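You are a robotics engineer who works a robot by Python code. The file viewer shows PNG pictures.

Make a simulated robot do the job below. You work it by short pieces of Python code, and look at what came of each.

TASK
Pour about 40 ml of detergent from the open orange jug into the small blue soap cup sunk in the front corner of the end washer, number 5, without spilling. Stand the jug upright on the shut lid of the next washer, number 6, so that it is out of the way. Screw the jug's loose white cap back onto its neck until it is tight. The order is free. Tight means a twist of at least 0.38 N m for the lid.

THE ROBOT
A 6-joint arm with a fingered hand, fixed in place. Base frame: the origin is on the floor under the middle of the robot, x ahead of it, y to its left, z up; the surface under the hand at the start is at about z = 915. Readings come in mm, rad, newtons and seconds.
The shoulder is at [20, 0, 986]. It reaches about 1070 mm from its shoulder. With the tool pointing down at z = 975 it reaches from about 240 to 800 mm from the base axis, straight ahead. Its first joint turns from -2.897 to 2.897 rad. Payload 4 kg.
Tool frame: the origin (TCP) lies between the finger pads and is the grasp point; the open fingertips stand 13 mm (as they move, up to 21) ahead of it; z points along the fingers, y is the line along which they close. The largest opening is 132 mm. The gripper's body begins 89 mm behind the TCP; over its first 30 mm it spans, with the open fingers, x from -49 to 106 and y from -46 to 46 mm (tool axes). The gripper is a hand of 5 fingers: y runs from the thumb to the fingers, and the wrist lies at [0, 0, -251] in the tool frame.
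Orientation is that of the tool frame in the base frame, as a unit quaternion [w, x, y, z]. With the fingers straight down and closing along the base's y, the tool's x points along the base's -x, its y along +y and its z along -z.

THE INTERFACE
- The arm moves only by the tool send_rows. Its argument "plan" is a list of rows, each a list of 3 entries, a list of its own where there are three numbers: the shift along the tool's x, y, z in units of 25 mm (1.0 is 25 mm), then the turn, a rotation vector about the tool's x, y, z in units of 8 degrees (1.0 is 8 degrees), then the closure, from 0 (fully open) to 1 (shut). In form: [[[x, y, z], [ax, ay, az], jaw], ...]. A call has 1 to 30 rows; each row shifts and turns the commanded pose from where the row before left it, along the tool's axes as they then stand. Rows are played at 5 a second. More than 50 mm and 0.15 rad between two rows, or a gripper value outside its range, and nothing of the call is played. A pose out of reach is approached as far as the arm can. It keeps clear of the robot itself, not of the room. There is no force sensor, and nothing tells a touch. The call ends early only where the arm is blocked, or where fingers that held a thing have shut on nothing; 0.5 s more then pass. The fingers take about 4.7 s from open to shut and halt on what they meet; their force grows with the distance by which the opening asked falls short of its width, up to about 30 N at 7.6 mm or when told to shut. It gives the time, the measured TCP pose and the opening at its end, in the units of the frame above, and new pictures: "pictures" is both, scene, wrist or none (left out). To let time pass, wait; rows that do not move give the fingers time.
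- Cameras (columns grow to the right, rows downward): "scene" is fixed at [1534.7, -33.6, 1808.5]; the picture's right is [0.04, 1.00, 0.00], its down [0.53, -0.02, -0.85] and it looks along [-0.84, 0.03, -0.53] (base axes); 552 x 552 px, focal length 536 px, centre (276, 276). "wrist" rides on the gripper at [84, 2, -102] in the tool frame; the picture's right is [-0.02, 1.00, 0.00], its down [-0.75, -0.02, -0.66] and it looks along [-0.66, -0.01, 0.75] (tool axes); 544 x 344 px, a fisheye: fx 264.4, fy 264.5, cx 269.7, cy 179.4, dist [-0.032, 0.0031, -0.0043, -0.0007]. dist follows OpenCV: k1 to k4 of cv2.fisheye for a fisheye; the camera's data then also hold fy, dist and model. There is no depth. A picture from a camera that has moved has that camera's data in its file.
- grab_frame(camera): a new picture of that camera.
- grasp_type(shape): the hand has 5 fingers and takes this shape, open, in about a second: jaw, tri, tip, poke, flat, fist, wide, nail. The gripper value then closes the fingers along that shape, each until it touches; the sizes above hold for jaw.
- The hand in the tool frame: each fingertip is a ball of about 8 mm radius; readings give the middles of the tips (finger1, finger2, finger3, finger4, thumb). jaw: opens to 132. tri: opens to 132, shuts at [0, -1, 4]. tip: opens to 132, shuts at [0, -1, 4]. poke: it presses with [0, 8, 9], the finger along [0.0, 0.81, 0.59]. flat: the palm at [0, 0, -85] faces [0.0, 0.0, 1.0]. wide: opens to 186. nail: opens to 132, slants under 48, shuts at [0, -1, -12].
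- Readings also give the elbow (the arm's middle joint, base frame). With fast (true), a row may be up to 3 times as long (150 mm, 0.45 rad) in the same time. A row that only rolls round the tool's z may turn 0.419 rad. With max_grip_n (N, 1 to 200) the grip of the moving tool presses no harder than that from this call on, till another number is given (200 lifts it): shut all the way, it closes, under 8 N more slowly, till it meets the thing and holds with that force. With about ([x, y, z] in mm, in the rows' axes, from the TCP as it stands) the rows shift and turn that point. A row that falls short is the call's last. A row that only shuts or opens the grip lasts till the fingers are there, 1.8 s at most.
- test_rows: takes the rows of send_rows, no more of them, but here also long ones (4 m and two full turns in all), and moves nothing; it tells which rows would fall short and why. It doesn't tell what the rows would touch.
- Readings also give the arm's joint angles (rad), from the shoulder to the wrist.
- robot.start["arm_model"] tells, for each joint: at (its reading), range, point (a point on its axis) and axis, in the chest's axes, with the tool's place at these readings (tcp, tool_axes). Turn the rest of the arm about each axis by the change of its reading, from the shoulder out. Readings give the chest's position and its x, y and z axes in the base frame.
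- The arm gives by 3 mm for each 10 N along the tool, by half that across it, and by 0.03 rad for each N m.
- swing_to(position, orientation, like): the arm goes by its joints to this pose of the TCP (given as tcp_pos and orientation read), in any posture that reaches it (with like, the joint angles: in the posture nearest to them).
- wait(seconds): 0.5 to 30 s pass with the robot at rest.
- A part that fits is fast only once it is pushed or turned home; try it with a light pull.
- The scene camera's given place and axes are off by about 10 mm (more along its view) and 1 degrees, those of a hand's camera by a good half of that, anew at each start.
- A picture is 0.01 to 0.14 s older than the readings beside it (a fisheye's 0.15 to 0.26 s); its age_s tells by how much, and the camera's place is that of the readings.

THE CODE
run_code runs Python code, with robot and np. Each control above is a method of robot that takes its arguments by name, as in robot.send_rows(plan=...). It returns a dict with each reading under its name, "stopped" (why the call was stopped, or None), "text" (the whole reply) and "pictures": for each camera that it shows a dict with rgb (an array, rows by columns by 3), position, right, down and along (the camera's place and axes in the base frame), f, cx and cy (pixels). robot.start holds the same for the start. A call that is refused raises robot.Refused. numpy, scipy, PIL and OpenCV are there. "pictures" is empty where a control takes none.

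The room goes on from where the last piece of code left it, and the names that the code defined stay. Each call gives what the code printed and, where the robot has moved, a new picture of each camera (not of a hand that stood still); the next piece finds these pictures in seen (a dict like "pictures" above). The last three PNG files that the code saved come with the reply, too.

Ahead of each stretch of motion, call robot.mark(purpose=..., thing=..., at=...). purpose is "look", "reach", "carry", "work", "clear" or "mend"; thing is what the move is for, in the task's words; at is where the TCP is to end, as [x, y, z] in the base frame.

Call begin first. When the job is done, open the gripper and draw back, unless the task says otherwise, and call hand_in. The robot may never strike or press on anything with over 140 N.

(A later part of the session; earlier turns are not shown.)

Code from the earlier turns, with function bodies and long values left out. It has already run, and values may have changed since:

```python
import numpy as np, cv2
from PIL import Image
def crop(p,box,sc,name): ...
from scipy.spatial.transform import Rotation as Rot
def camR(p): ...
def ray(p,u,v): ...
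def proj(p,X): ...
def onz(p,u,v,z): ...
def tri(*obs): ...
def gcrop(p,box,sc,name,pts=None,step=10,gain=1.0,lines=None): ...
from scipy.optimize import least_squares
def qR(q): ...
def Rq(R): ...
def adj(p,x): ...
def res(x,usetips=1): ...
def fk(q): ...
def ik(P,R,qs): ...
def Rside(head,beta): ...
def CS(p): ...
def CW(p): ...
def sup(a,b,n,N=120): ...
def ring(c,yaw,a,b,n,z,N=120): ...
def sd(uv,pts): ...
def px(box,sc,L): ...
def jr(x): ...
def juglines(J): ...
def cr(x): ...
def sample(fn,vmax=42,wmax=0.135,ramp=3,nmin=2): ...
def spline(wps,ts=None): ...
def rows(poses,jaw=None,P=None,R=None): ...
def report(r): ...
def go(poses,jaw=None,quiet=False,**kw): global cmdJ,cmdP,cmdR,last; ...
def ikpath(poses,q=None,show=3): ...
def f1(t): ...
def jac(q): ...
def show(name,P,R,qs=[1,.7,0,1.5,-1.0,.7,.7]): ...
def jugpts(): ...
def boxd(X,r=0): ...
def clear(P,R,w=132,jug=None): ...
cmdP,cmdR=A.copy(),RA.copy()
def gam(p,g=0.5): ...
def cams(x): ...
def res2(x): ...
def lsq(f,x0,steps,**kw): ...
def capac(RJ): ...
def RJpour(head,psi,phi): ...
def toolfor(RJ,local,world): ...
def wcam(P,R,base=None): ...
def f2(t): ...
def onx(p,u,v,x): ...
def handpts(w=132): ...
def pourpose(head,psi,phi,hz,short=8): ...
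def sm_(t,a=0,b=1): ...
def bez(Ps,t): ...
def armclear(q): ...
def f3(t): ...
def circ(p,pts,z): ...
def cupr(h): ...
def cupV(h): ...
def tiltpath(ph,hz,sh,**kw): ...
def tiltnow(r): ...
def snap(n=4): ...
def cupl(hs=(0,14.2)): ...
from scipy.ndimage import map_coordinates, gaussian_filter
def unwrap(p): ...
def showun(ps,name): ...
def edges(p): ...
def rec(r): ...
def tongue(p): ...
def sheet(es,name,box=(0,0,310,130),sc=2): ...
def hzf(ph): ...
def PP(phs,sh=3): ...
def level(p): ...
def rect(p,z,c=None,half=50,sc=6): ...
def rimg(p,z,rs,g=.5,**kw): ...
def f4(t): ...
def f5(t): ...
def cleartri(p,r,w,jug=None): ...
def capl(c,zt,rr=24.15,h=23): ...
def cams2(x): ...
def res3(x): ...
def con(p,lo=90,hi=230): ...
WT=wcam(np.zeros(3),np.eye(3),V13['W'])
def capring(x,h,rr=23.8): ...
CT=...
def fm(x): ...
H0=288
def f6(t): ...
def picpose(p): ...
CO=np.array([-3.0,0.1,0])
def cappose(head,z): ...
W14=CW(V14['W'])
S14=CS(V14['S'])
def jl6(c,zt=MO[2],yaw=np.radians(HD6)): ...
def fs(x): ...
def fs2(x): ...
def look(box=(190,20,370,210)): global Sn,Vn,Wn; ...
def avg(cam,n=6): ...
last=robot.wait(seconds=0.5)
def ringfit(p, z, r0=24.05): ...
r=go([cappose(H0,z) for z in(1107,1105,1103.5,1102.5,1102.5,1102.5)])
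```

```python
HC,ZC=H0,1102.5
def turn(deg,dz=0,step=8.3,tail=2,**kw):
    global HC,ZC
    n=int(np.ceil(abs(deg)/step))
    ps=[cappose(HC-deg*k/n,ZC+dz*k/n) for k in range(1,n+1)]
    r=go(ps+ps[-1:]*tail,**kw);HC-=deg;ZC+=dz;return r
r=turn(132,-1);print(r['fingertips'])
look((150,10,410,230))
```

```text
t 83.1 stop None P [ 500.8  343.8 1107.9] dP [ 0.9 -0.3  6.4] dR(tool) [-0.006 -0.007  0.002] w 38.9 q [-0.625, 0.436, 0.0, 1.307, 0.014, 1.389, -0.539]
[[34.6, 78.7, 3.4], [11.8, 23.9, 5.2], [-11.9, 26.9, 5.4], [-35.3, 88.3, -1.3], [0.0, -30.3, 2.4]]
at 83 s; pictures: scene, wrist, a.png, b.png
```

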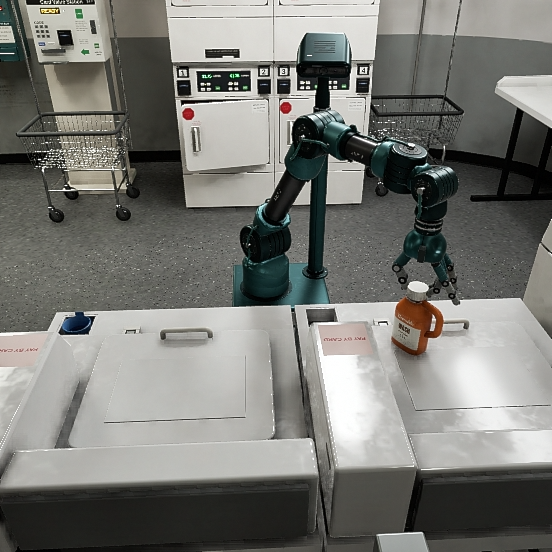

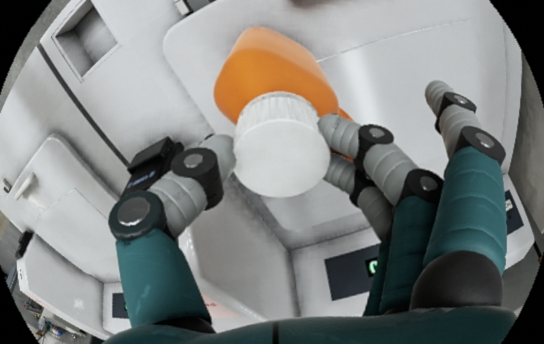

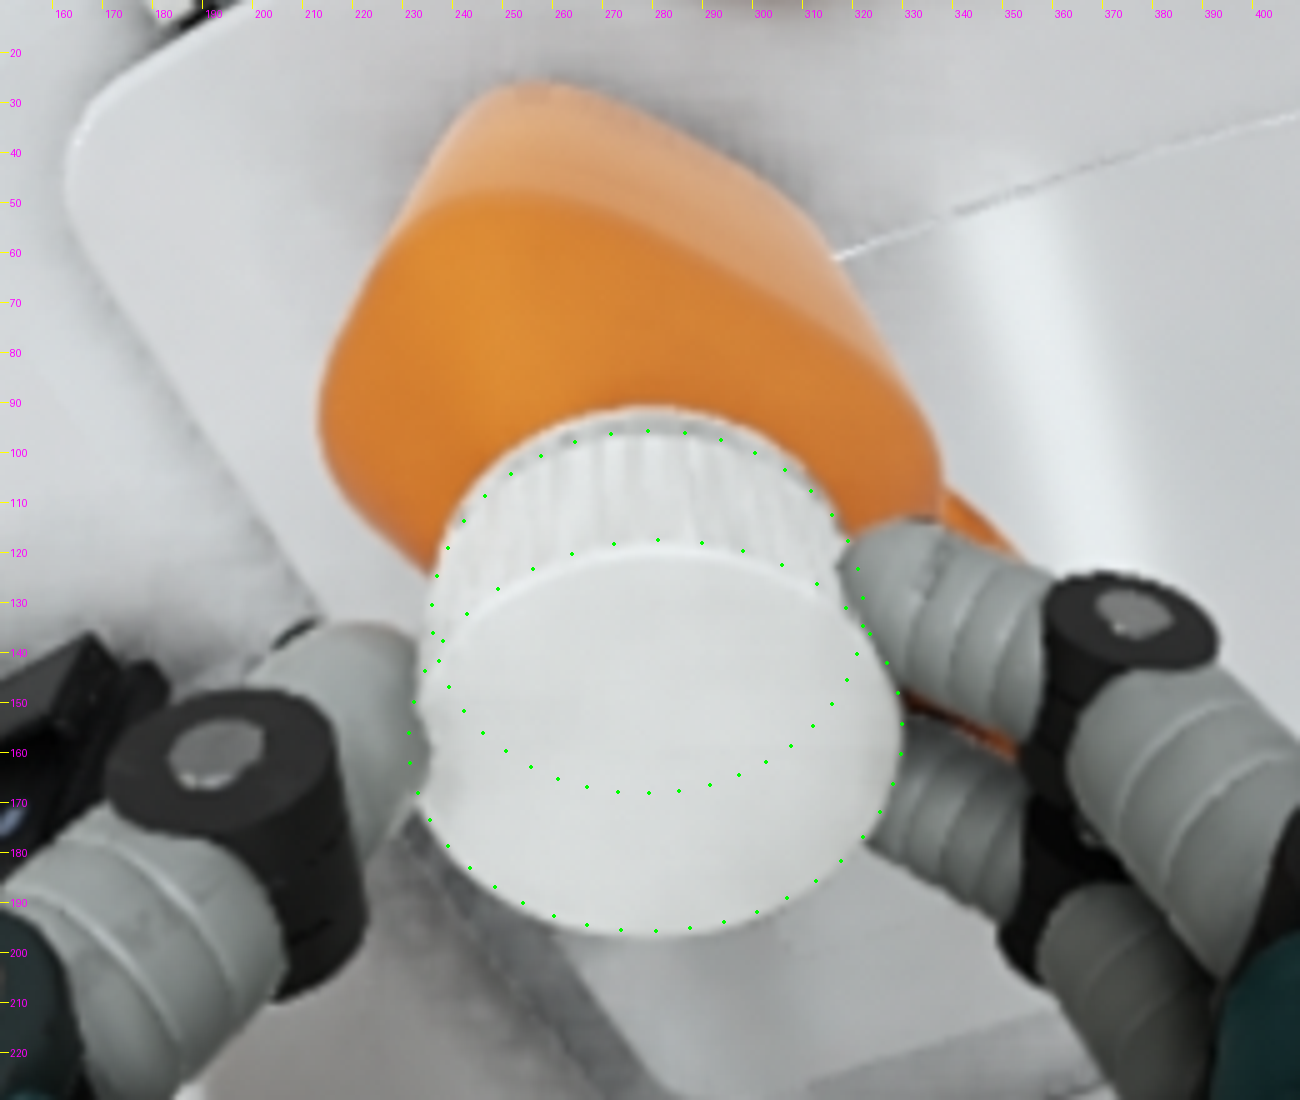

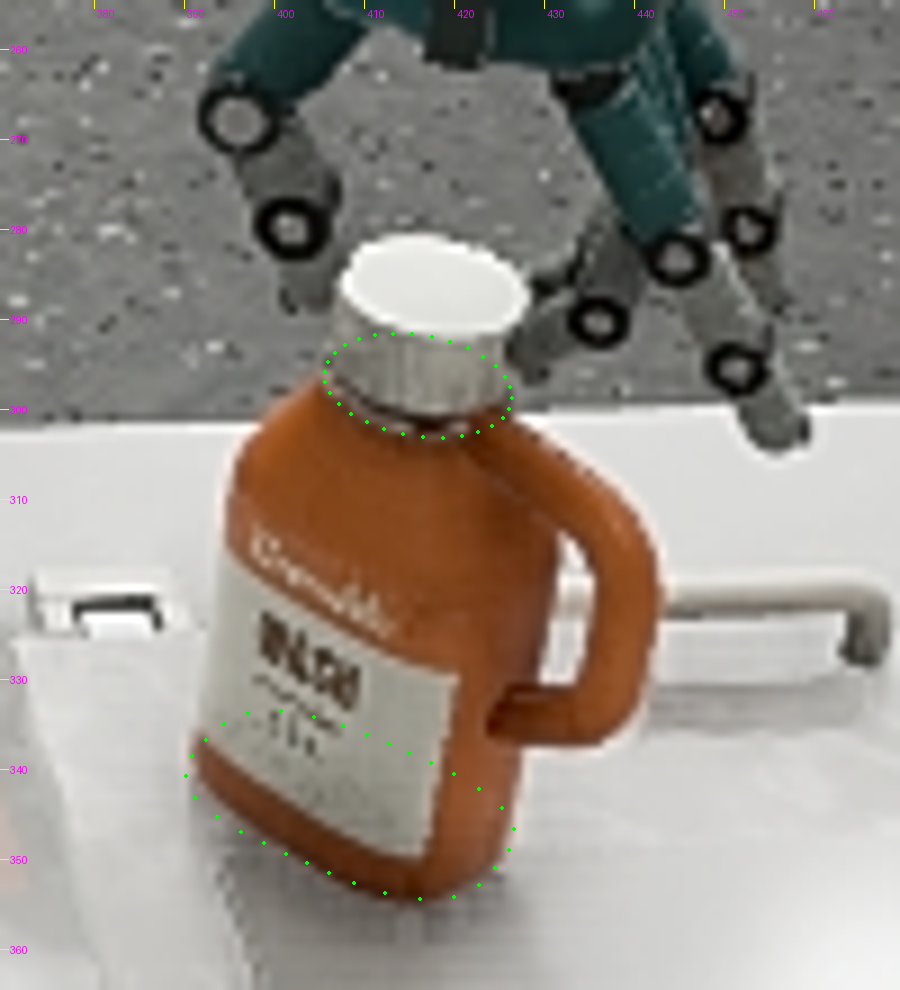

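```python
def redge(p):
    a=p['rgb'].astype(float);o=(a[...,0]-a[...,2]);x=o[321:327,400:470].mean(0);thr=x.max()*.45;k=np.where(x>thr)[0][-1]
    return 400+k+(x[k]-thr)/(x[k]-x[k+1])
ys=np.arange(0,70,1.);us=[]
for y in ys:
    uv=proj(S14,np.array([[503.5+71.5*np.cos(np.radians(y)),343.3+71.5*np.sin(np.radians(y)),z] for z in np.arange(1100,990,-5.)]));us.append(np.interp(323.5,uv[:,1],uv[:,0]))
us=np.array(us);us+=redge(S14)-np.interp(47.5,ys,us)
def jyaw(p): return float(np.interp(redge(p),us,ys))
print('yaw now',jyaw(Sn))
r=turn(83,-5.5,pictures='scene');print(r['fingertips'],'yaw',jyaw(r['pictures']['scene']))
look((150,10,410,230))
```

```text
yaw now 34.920016127822876
t 85.6 stop None P [ 501.3  343.8 1105.9] dP [-2.2 -2.1  9.9] dR(tool) [-0.008  0.004 -0.003] w 38.9 q [-0.625, 0.447, 0.0, 1.295, 0.023, 1.393, 0.897]
[[34.6, 78.7, 3.4], [11.6, 23.8, 4.5], [-11.9, 26.9, 5.4], [-35.3, 88.3, -1.3], [0.0, -30.3, 2.4]] yaw 32.069811528992
at 86 s; pictures: scene, wrist, a.png, b.png
```

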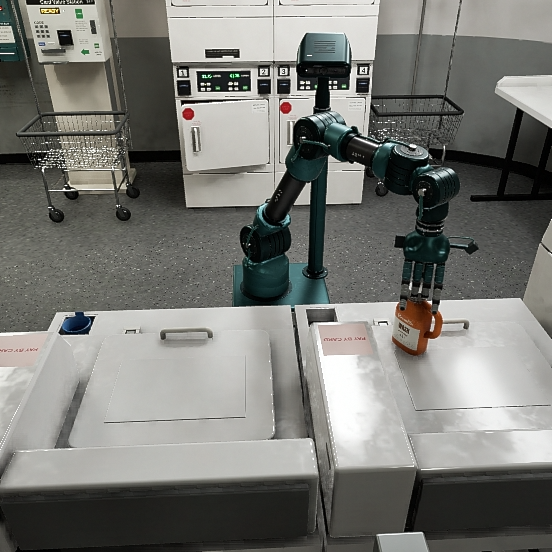

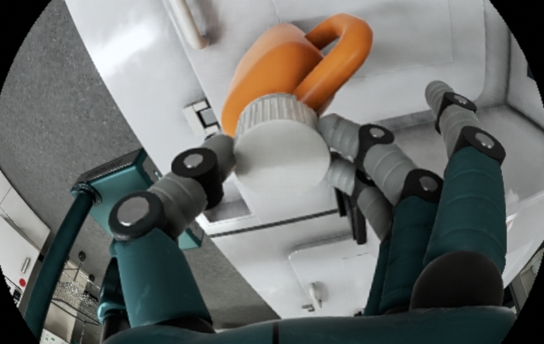

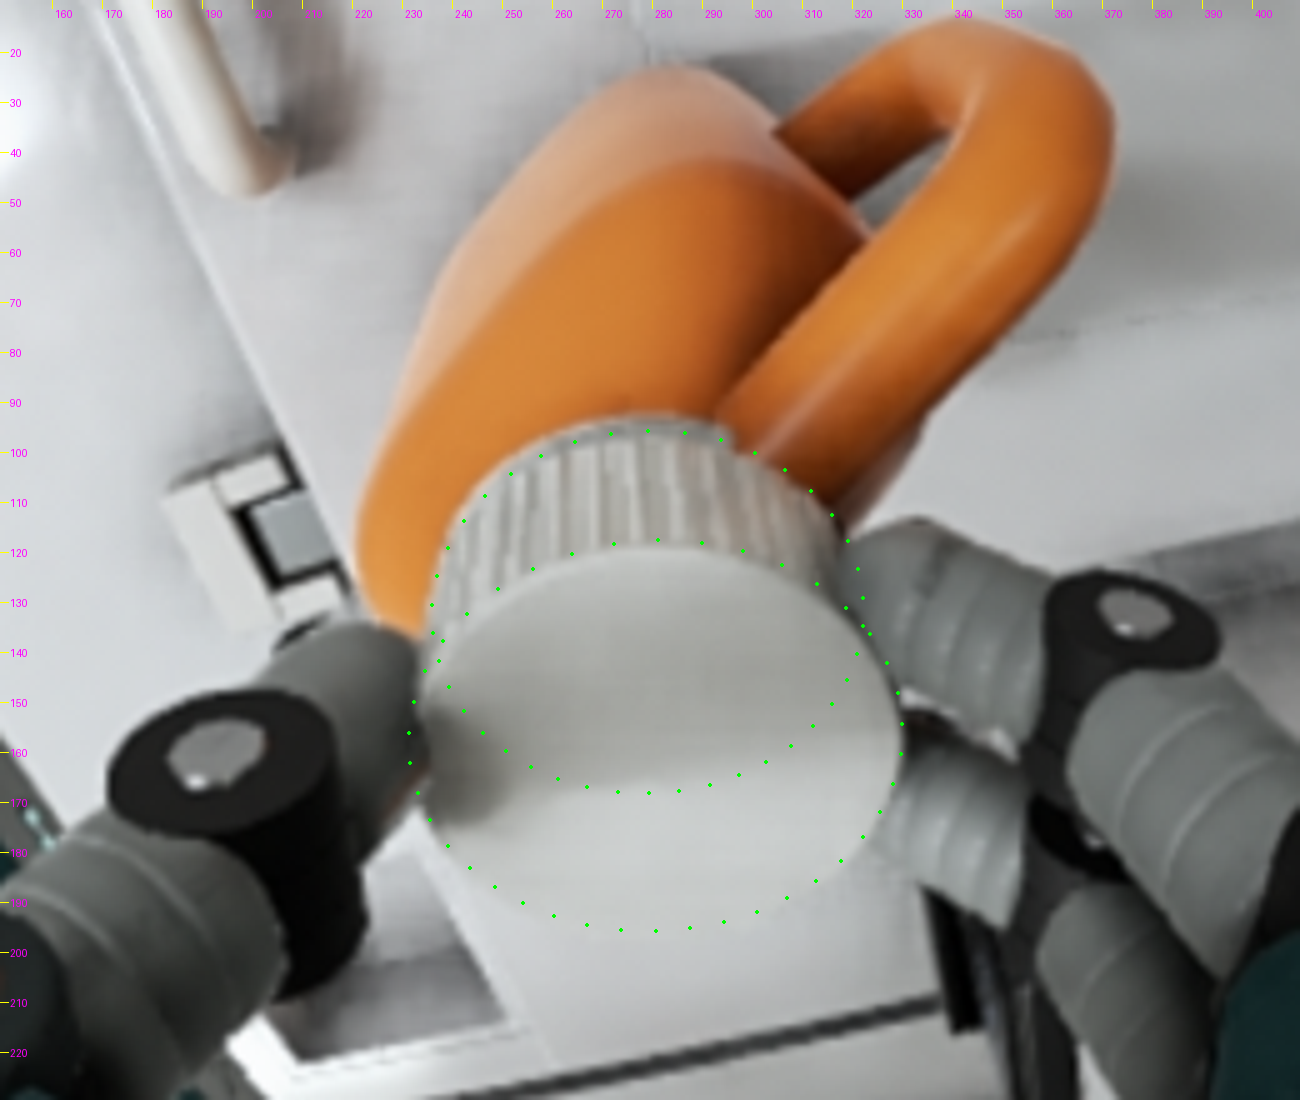

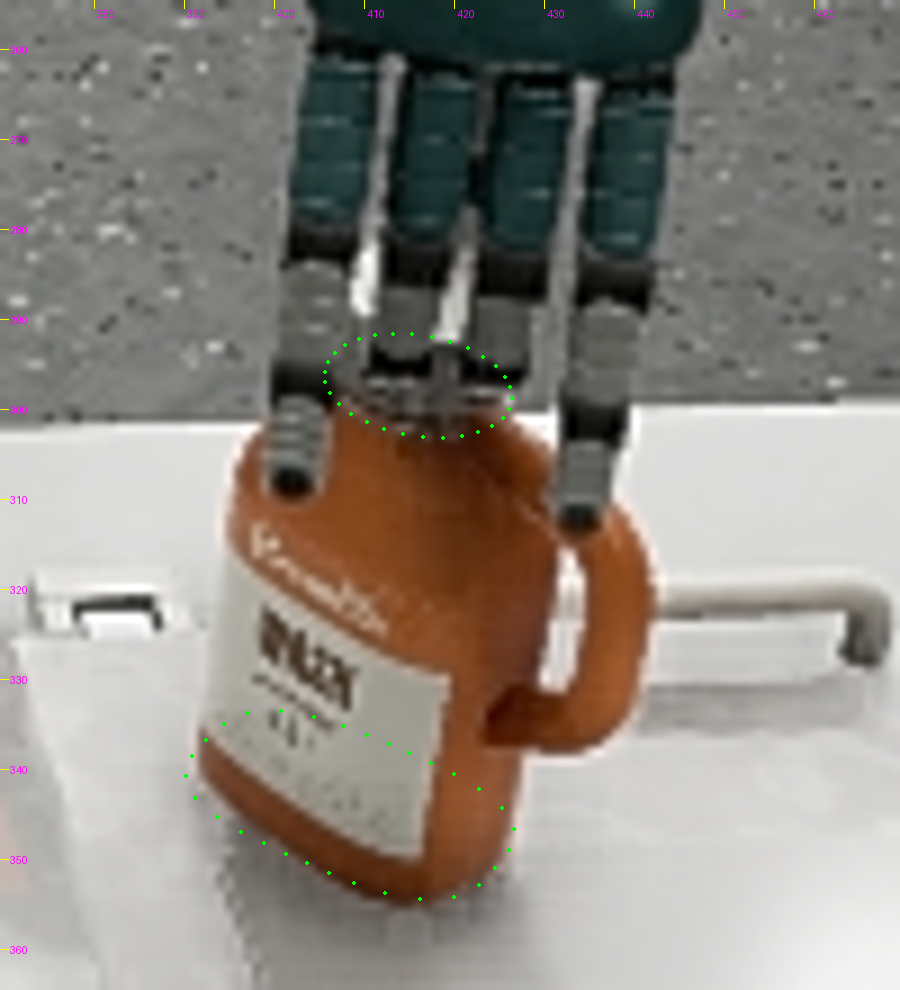

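```python
def ribs(p):
    A_=np.radians(np.arange(-55,55,.25));out=[]
    for h in np.arange(4,17,1.):
        X=CT[:3]+np.c_[23.8*np.cos(A_),23.8*np.sin(A_),np.full(len(A_),h)];uv=proj(WT,X)
        out.append(map_coordinates(p['rgb'].astype(float).mean(-1),[uv[:,1],uv[:,0]],order=1))
    m=np.mean(out,0);return m-gaussian_filter(m,16)
def rollerr(r): return Rot.from_matrix(cmdR.T@qR(r['orientation'])).as_rotvec()[2]
RIB=[ribs(Wn)];y0=jyaw(Sn)
for deg,dz in((33,-3),(25,-.5),(20,-.3),(20,-.3),(18,-.2)):
    r=turn(deg,dz,tail=1,pictures='both');y1=jyaw(r['pictures']['scene']);RIB.append(ribs(r['pictures']['wrist']))
    print('   head',HC,'yaw',round(y1,1),'roll',round(rollerr(r),4),r['fingertips'][1:3],r['fingertips'][4])
    if y0-y1>8 or rollerr(r)<-.022 or r['stopped']: break
    y0=y1
look((150,10,410,230))
Image.fromarray(np.clip(128+np.repeat(np.array(RIB),30,0)*8,0,255).astype(np.uint8)).resize((1320,30*len(RIB))).save('c.png')
```

```text
t 86.8 stop None P [ 506.1  343.9 1105.5] dP [ 1.2 -1.1 12.5] dR(tool) [-0.002  0.01   0.002] w 39.3 q [-0.62, 0.447, 0.0, 1.297, 0.009, 1.388, 1.484]
   head 40 yaw 32.4 roll 0.0021 [[11.6, 23.8, 4.5], [-12.1, 26.5, 3.3]] [0.8, -30.4, 2.1]
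t 88.0 stop None P [ 504.6  343.5 1105.3] dP [-1.  -0.4 12.8] dR(tool) [ 0.001  0.008 -0.007] w 39.4 q [-0.618, 0.447, 0.0, 1.297, 0.014, 1.388, 1.908]
   head 15 yaw 26.1 roll -0.007 [[11.6, 23.8, 4.5], [-12.1, 26.5, 3.3]] [0.8, -30.4, 2.1]
t 88.9 stop None P [ 504.4  343.  1105.2] dP [-1.3  0.2 13. ] dR(tool) [ 0.002  0.01  -0.005] w 39.3 q [-0.623, 0.447, 0.0, 1.299, 0.035, 1.388, 2.241]
   head -5 yaw 6.8 roll -0.0052 [[11.6, 23.8, 4.5], [-12.1, 26.5, 3.3]] [0.8, -30.4, 2.1]
at 89 s; pictures: scene, wrist, a.png, b.png, c.png
```

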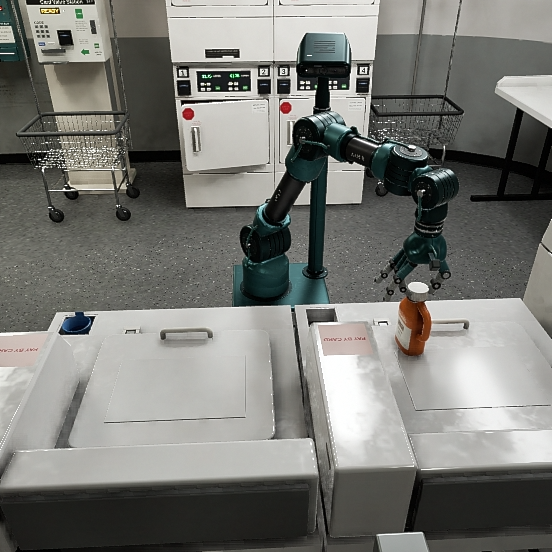

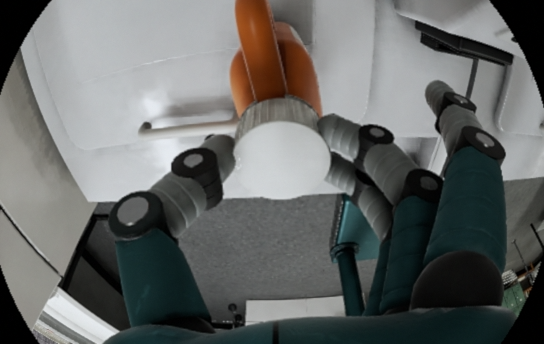

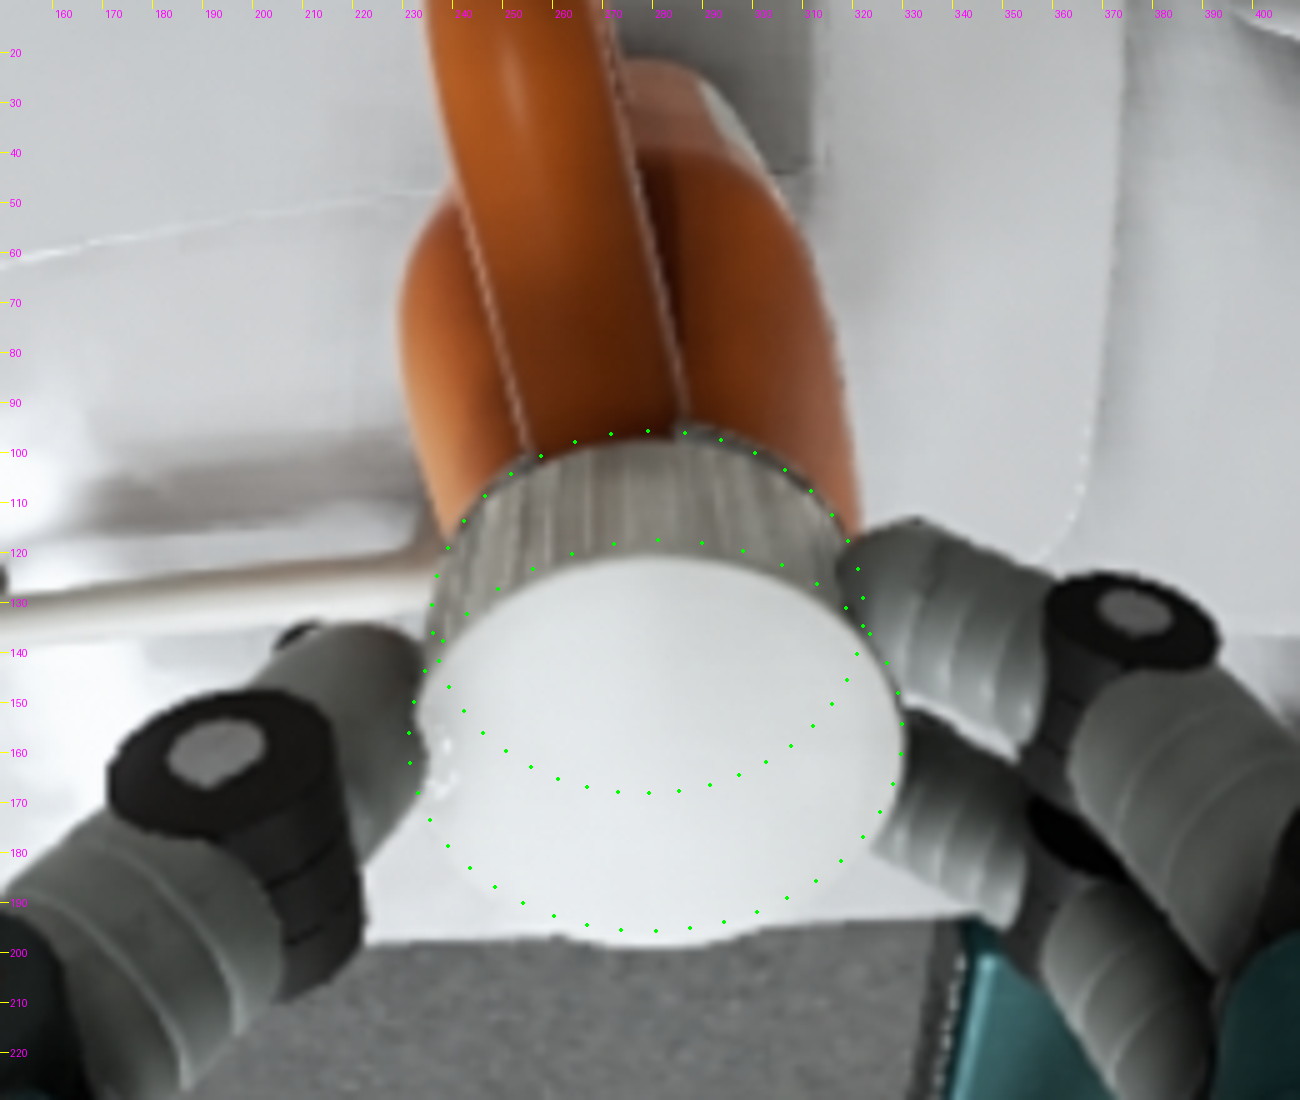

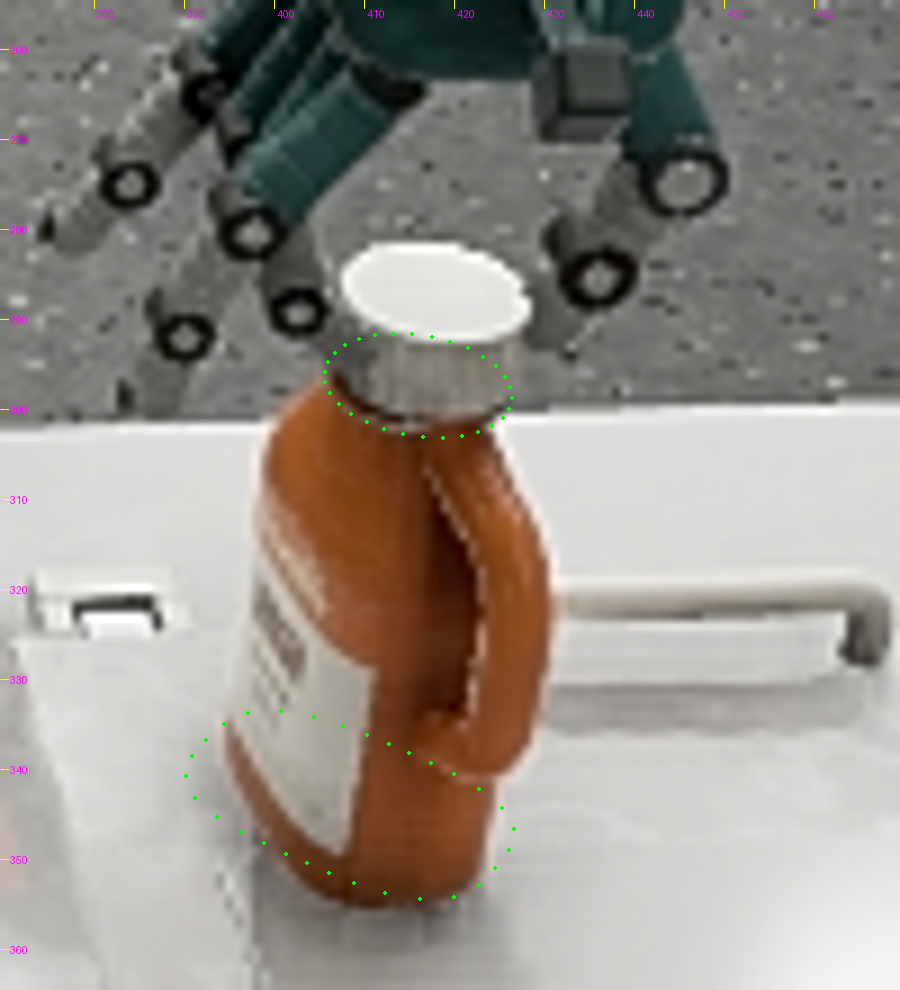

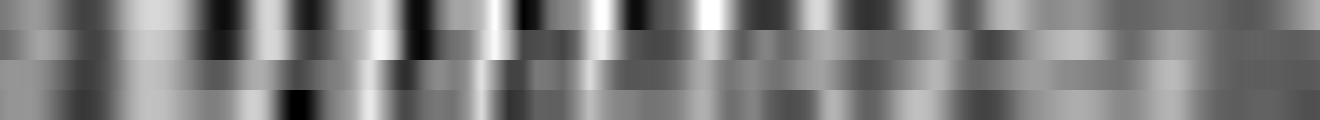

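```python
def hang(p):
    # direction of the jug handle in the tool frame, from its left edge (deg)
    a=p['rgb'].astype(float);o=a[...,0]-a[...,2];us_=[]
    for v in range(4,34):
        x=o[v,180:330];thr=x.max()*.5;k=np.where(x>thr)[0][0];us_.append(180+k-(x[k]-thr)/(x[k]-x[k-1]))
    X=onz(WT,np.mean(us_),18.5,36);d=X[:2]-CO[:2];return round(float(np.degrees(np.arctan2(d[1],d[0])+np.arcsin(8/np.linalg.norm(d)))),2)
Wa=Wn;print('handle angle',hang(Wa))
r=go([cappose(HC,ZC-d) for d in(2.5,5,7,9,9)],pictures='wrist');ZC-=9;print(r['fingertips'],hang(r['pictures']['wrist']))
if not r['stopped'] and r['tcp_pos'][2]>1099:
    r=turn(14,0,step=3.6,tail=3,pictures='both');print('yaw',jyaw(r['pictures']['scene']),'roll',rollerr(r),r['fingertips'])
look((150,0,410,230));print(hang(Wn));RIB.append(ribs(Wn))
Image.fromarray(np.clip(128+np.repeat(np.array(RIB),30,0)*8,0,255).astype(np.uint8)).resize((1320,30*len(RIB))).save('c.png')
```

```text
handle angle -11.68
t 90.0 stop None P [ 504.   342.1 1103.5] dP [-1.7 -0.7 20.3] dR(tool) [ 0.007  0.016 -0.005] w 41.1 q [-0.62, 0.442, 0.0, 1.312, 0.024, 1.372, 2.248]
[[34.6, 78.7, 3.4], [11.4, 22.9, 4.3], [-12.3, 25.7, 3.6], [-35.3, 88.3, -1.3], [-0.5, -31.0, 1.8]] -11.76
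t 91.6 stop None P [ 505.5  341.8 1102.4] dP [-0.1 -0.3 19.2] dR(tool) [ 0.008  0.013 -0.01 ] w 41.4 q [-0.616, 0.442, 0.0, 1.311, 0.016, 1.372, 2.492]
yaw 0.24784848637672646 roll -0.010193605941071292 [[34.6, 78.7, 3.4], [12.5, 23.4, 3.1], [-12.3, 25.7, 3.6], [-35.3, 88.3, -1.3], [-0.5, -31.0, 1.8]]
-17.34
at 92 s; pictures: scene, wrist, a.png, b.png, c.png
```

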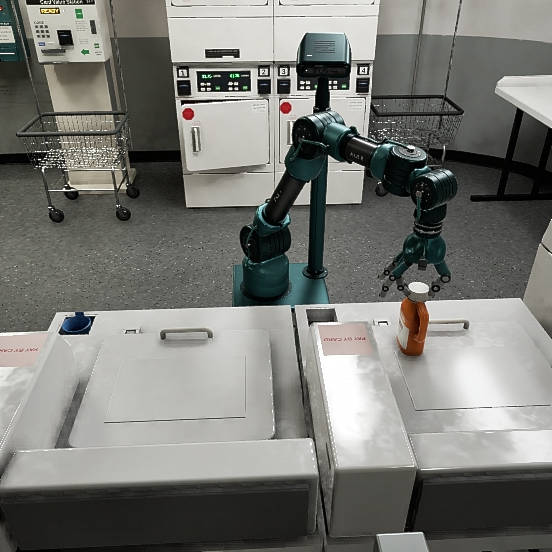

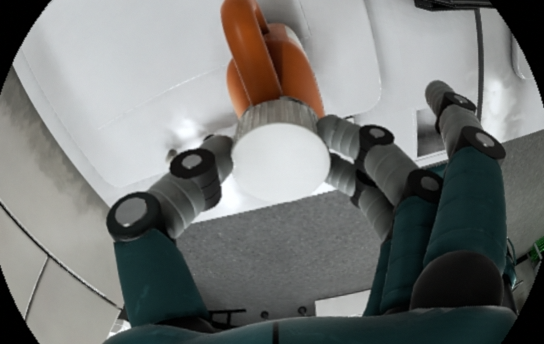

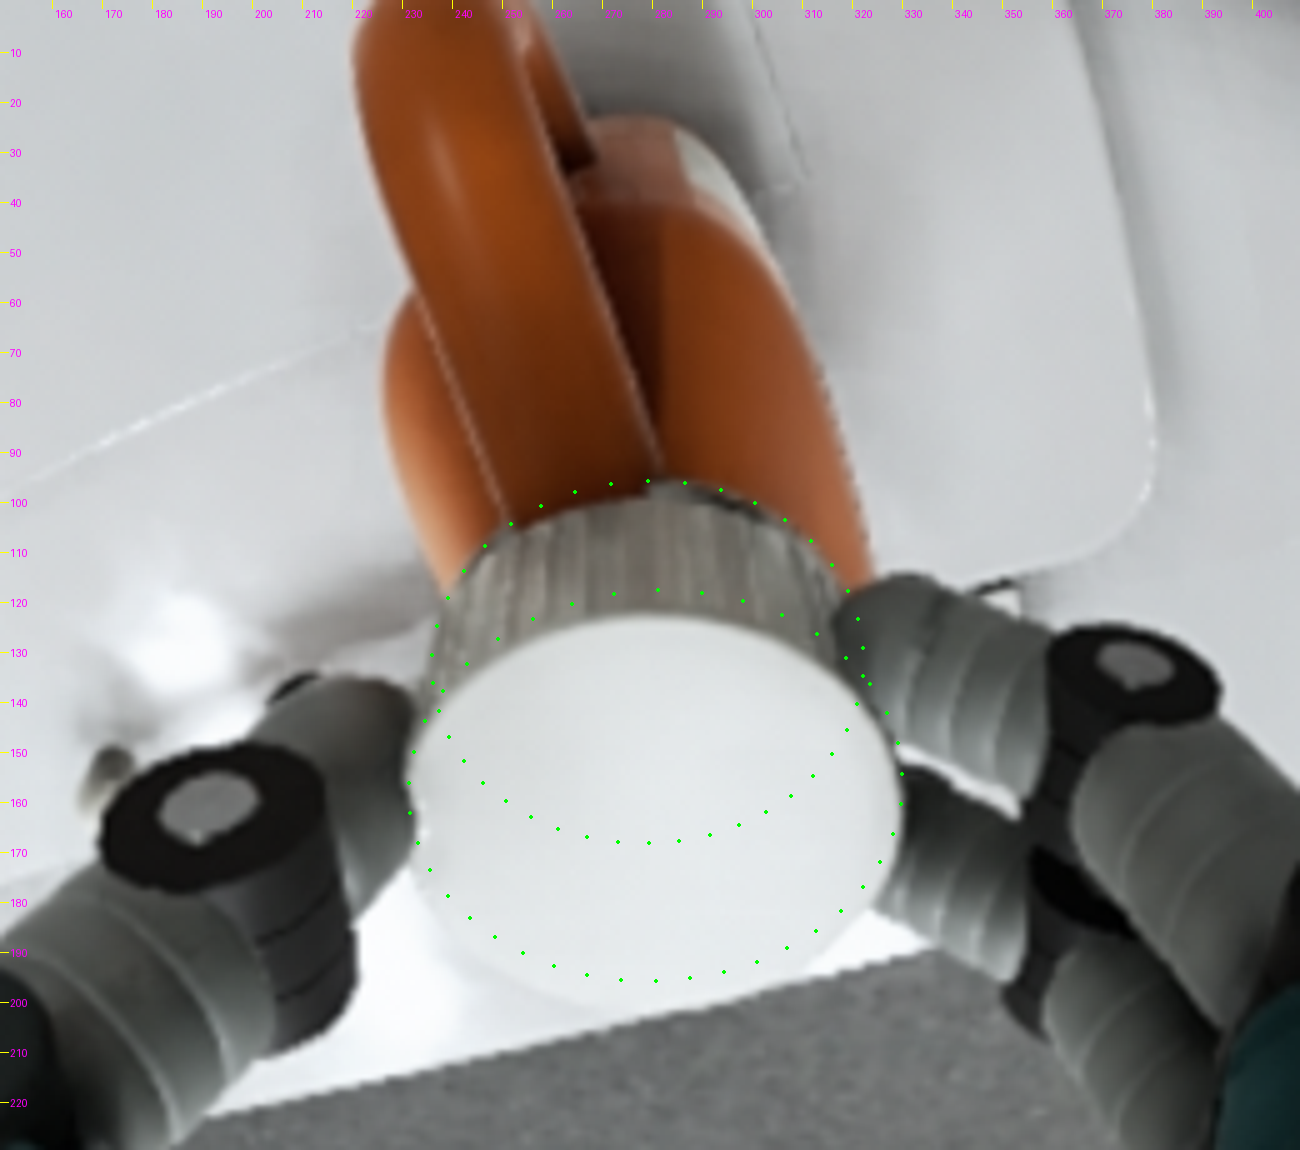

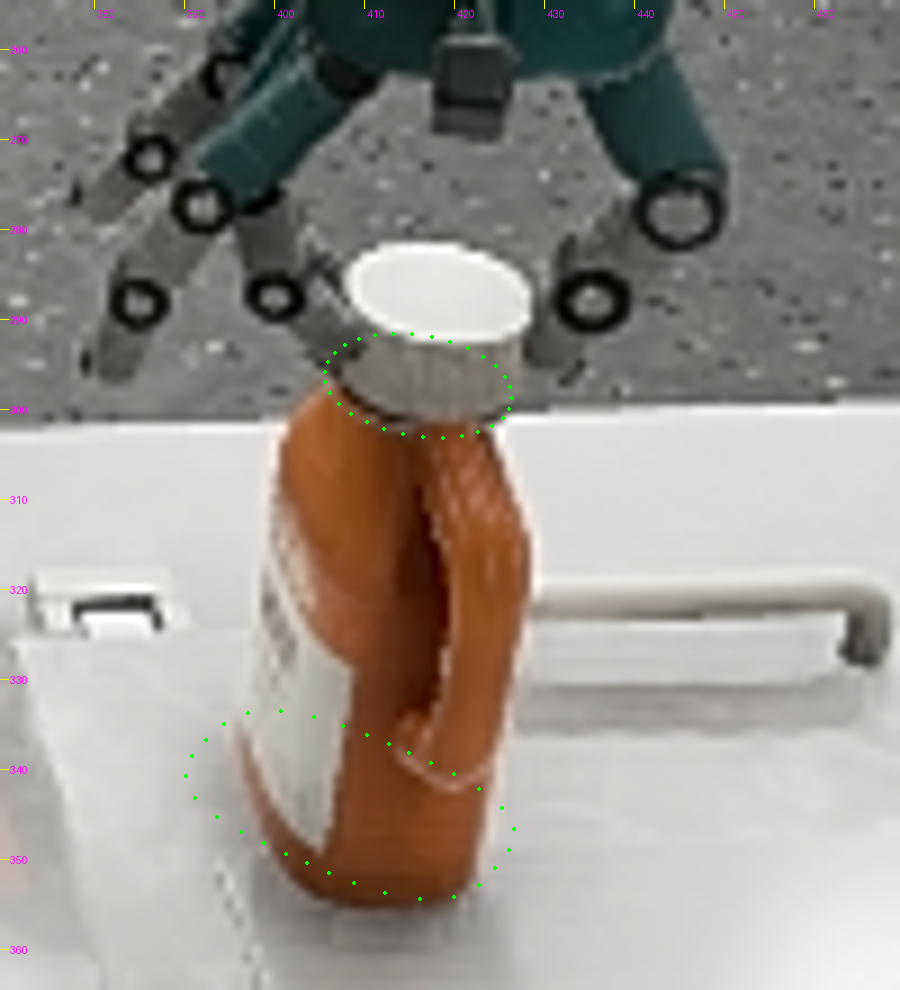

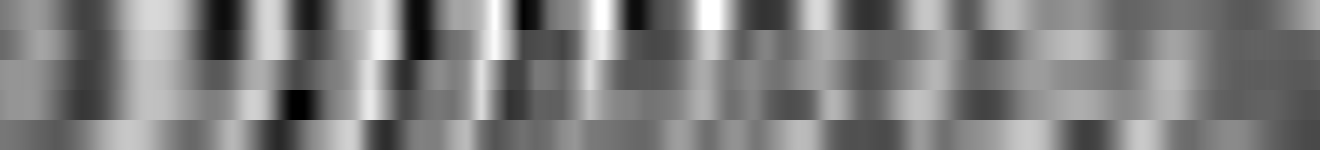

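```python
r=go([cappose(HC,ZC-d) for d in(2.5,5,7,8.5,8.5)],pictures='wrist');ZC-=8.5;print(r['fingertips'],hang(r['pictures']['wrist']))
if not r['stopped'] and r['tcp_pos'][2]>1096:
    r=turn(16,0,step=4,tail=3,pictures='both');print('roll',rollerr(r),r['fingertips'])
look((150,0,410,230));print(hang(Wn));RIB.append(ribs(Wn));Wload=Wn;rload=last
Image.fromarray(np.clip(128+np.repeat(np.array(RIB),30,0)*8,0,255).astype(np.uint8)).resize((1320,30*len(RIB))).save('c.png')
```

```text
t 92.7 stop None P [ 505.6  341.4 1101.6] dP [ 0.  -0.7 26.9] dR(tool) [ 0.014  0.014 -0.006] w 42.1 q [-0.616, 0.442, 0.0, 1.319, 0.016, 1.363, 2.496]
[[34.6, 78.7, 3.4], [12.5, 23.4, 3.1], [-11.9, 25.4, 3.8], [-35.3, 88.3, -1.3], [-0.5, -31.0, 1.8]] -17.74
t 94.2 stop None P [ 505.1  341.  1100.4] dP [-0.1 -0.3 25.7] dR(tool) [ 0.014  0.006 -0.022] w 42.6 q [-0.614, 0.442, 0.0, 1.323, 0.007, 1.361, 2.765]
roll -0.022395652573939162 [[34.6, 78.7, 3.4], [12.5, 23.4, 3.1], [-11.9, 25.4, 3.8], [-35.3, 88.3, -1.3], [-0.5, -31.0, 1.8]]
-22.34
at 94 s; pictures: scene, wrist, a.png, b.png, c.png
```

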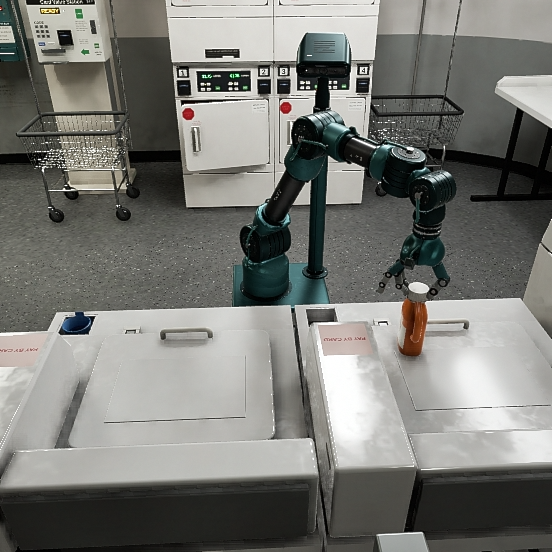

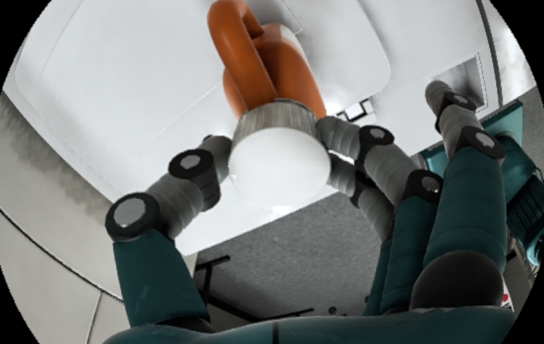

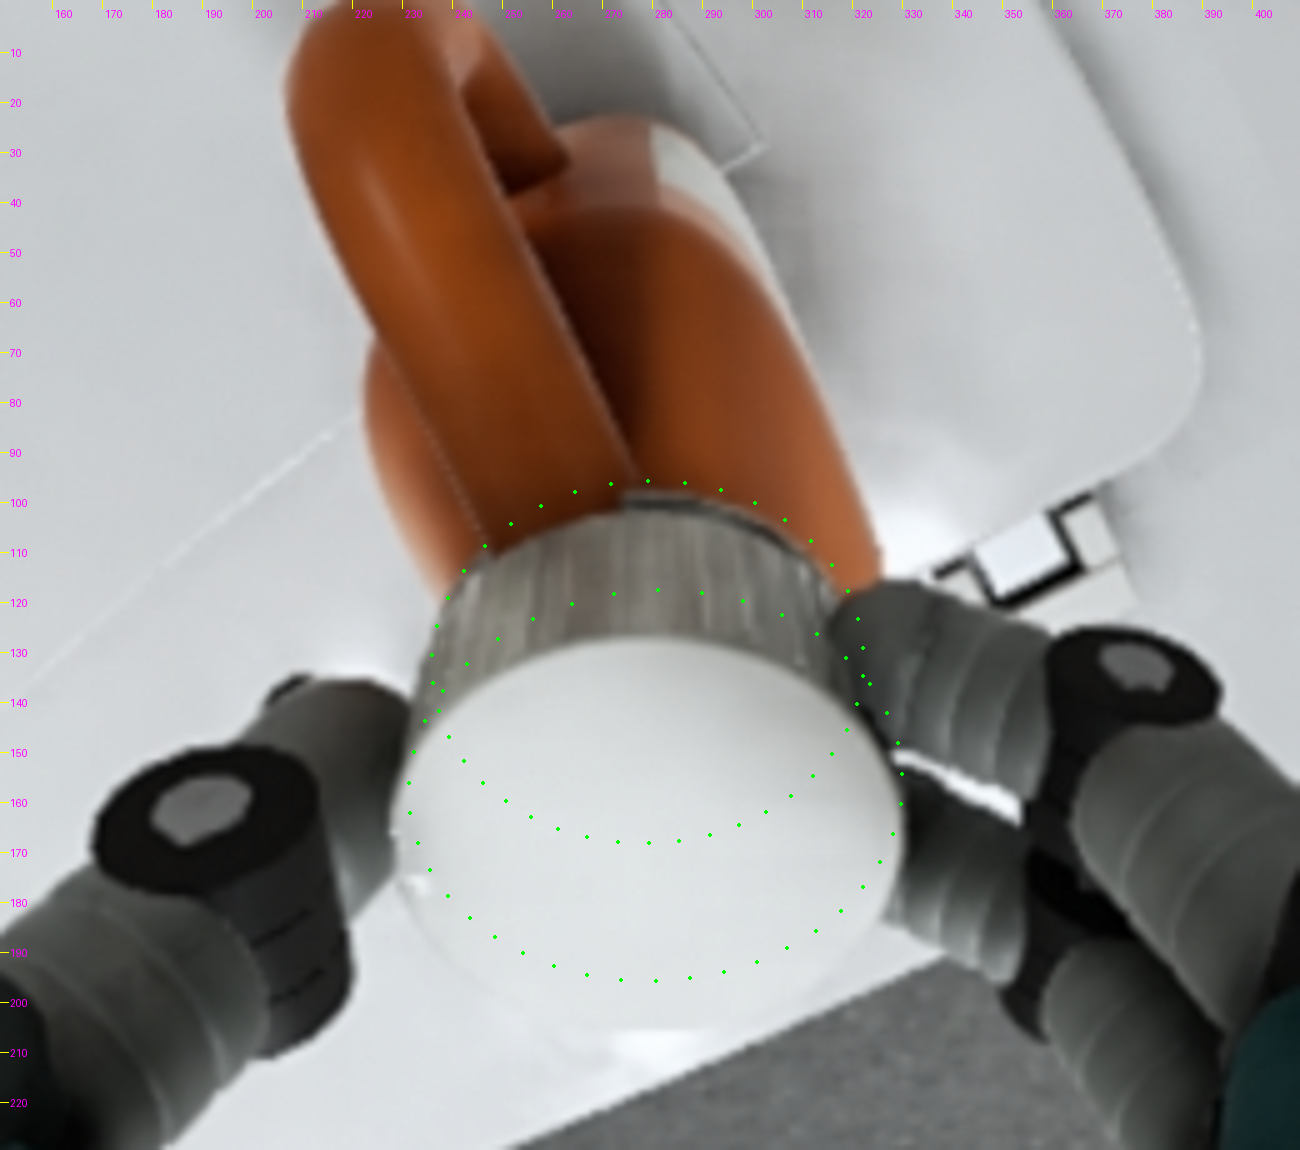

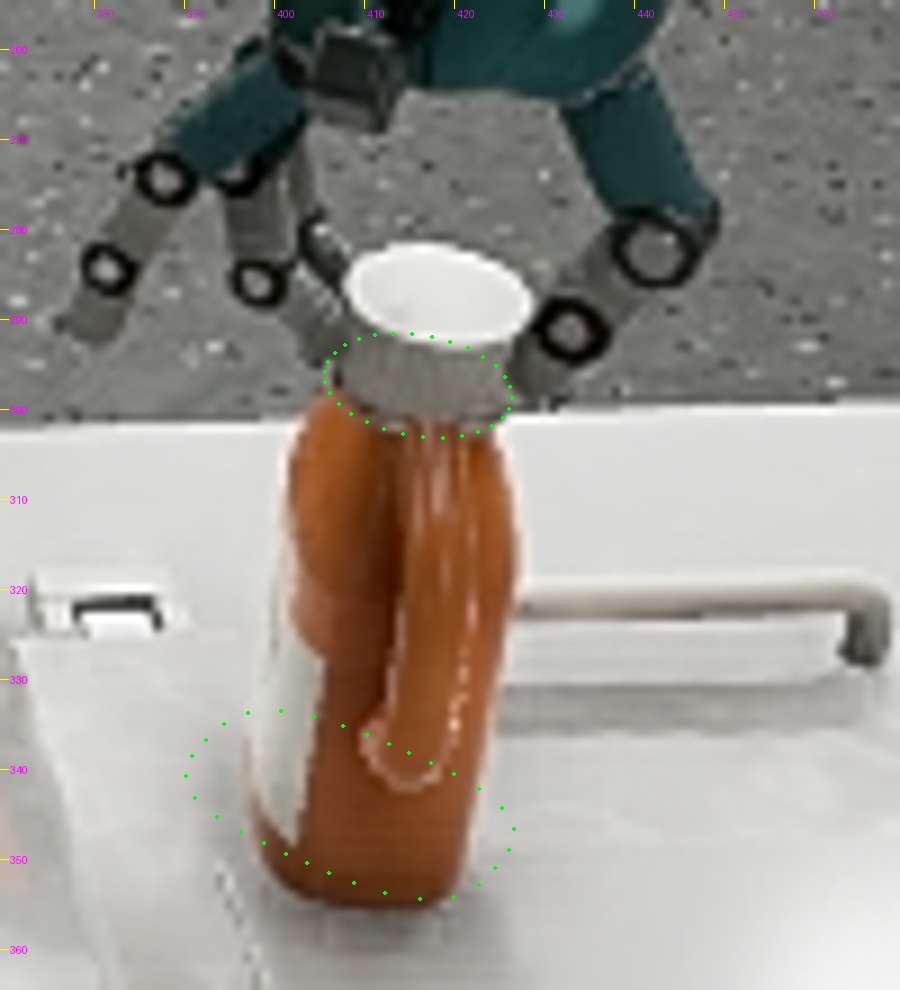

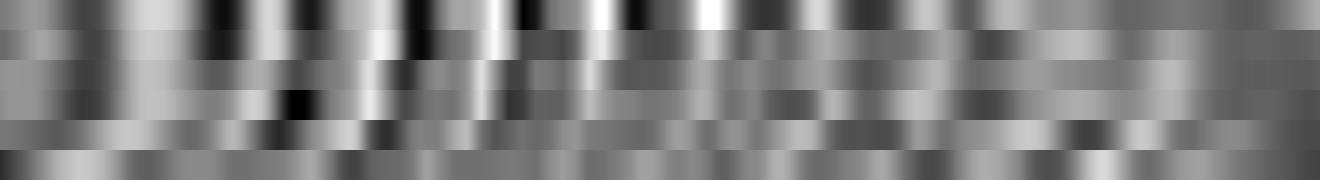

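```python
zs=np.linspace(ZC,1100.5,7)[1:];r=go([cappose(HC,z) for z in zs]+[cappose(HC,zs[-1])]*3);ZC=zs[-1];print('roll',rollerr(r),r['fingertips'])
look((150,0,410,230));print('handle angle',hang(Wn))
# rotation of the hand between loaded and unloaded pictures from room features
g0=cv2.cvtColor(Wload['rgb'],cv2.COLOR_RGB2GRAY);g1=cv2.cvtColor(Wn['rgb'],cv2.COLOR_RGB2GRAY)
g1=np.clip(g1*(g0.mean()/g1.mean()),0,255).astype(np.uint8)
regs=[((200,255,360,315),0),((290,215,365,262),0),((5,205,108,335),0),((330,92,378,120),930),((448,52,490,90),915),((470,5,505,100),915),((10,40,190,245),None)]
P0s=[];Z=[]
for (a,b,c,d),z in regs:
    if z is None: continue
    m=np.zeros_like(g0);m[b:d,a:c]=255;f=cv2.goodFeaturesToTrack(g0,25,.05,5,mask=m)
    if f is not None: P0s+=list(f[:,0]);Z+=[z]*len(f)
P0s=np.array(P0s,np.float32);P1s,st,_=cv2.calcOpticalFlowPyrLK(g0,g1,P0s,None,winSize=(13,13),maxLevel=1)
k=st[:,0]==1;Xw=np.array([onz(Wload,u,v,z) for (u,v),z in zip(P0s,Z)])
Pl,Rl=picpose(Wload)
f=lambda x:(proj(wcam(Pl+x[:3],Rl@Rot.from_rotvec(x[3:]).as_matrix()),Xw[k])-P1s[k]).ravel()
o=least_squares(lambda x:np.r_[f(x),x[:3]/10],np.zeros(6),loss='soft_l1',f_scale=.15,x_scale=[1,1,1,.003,.003,.003]);print(k.sum(),o.x[:3],o.x[3:].round(4).tolist(),np.median(np.abs(o.fun)),'torque',o.x[5]/.03)
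```

```text
t 96.1 stop None P [ 502.6  341.4 1104. ] dP [-2.6  0.1  3.5] dR(tool) [ 0.    -0.    -0.003] w 40.5 q [-0.613, 0.445, 0.0, 1.304, -0.009, 1.391, 2.8]
roll -0.0034247577589043613 [[34.6, 78.7, 3.4], [11.9, 23.2, 3.8], [-11.5, 26.1, 5.3], [-35.3, 88.3, -1.3], [-0.1, -30.2, 1.7]]
handle angle -20.25
117 [-3.197 -0.369  7.752] [-0.0027, -0.0092, 0.0133] 0.6067167552405976 torque 0.44390910225656266
at 96 s; pictures: scene, wrist, a.png, b.png
```

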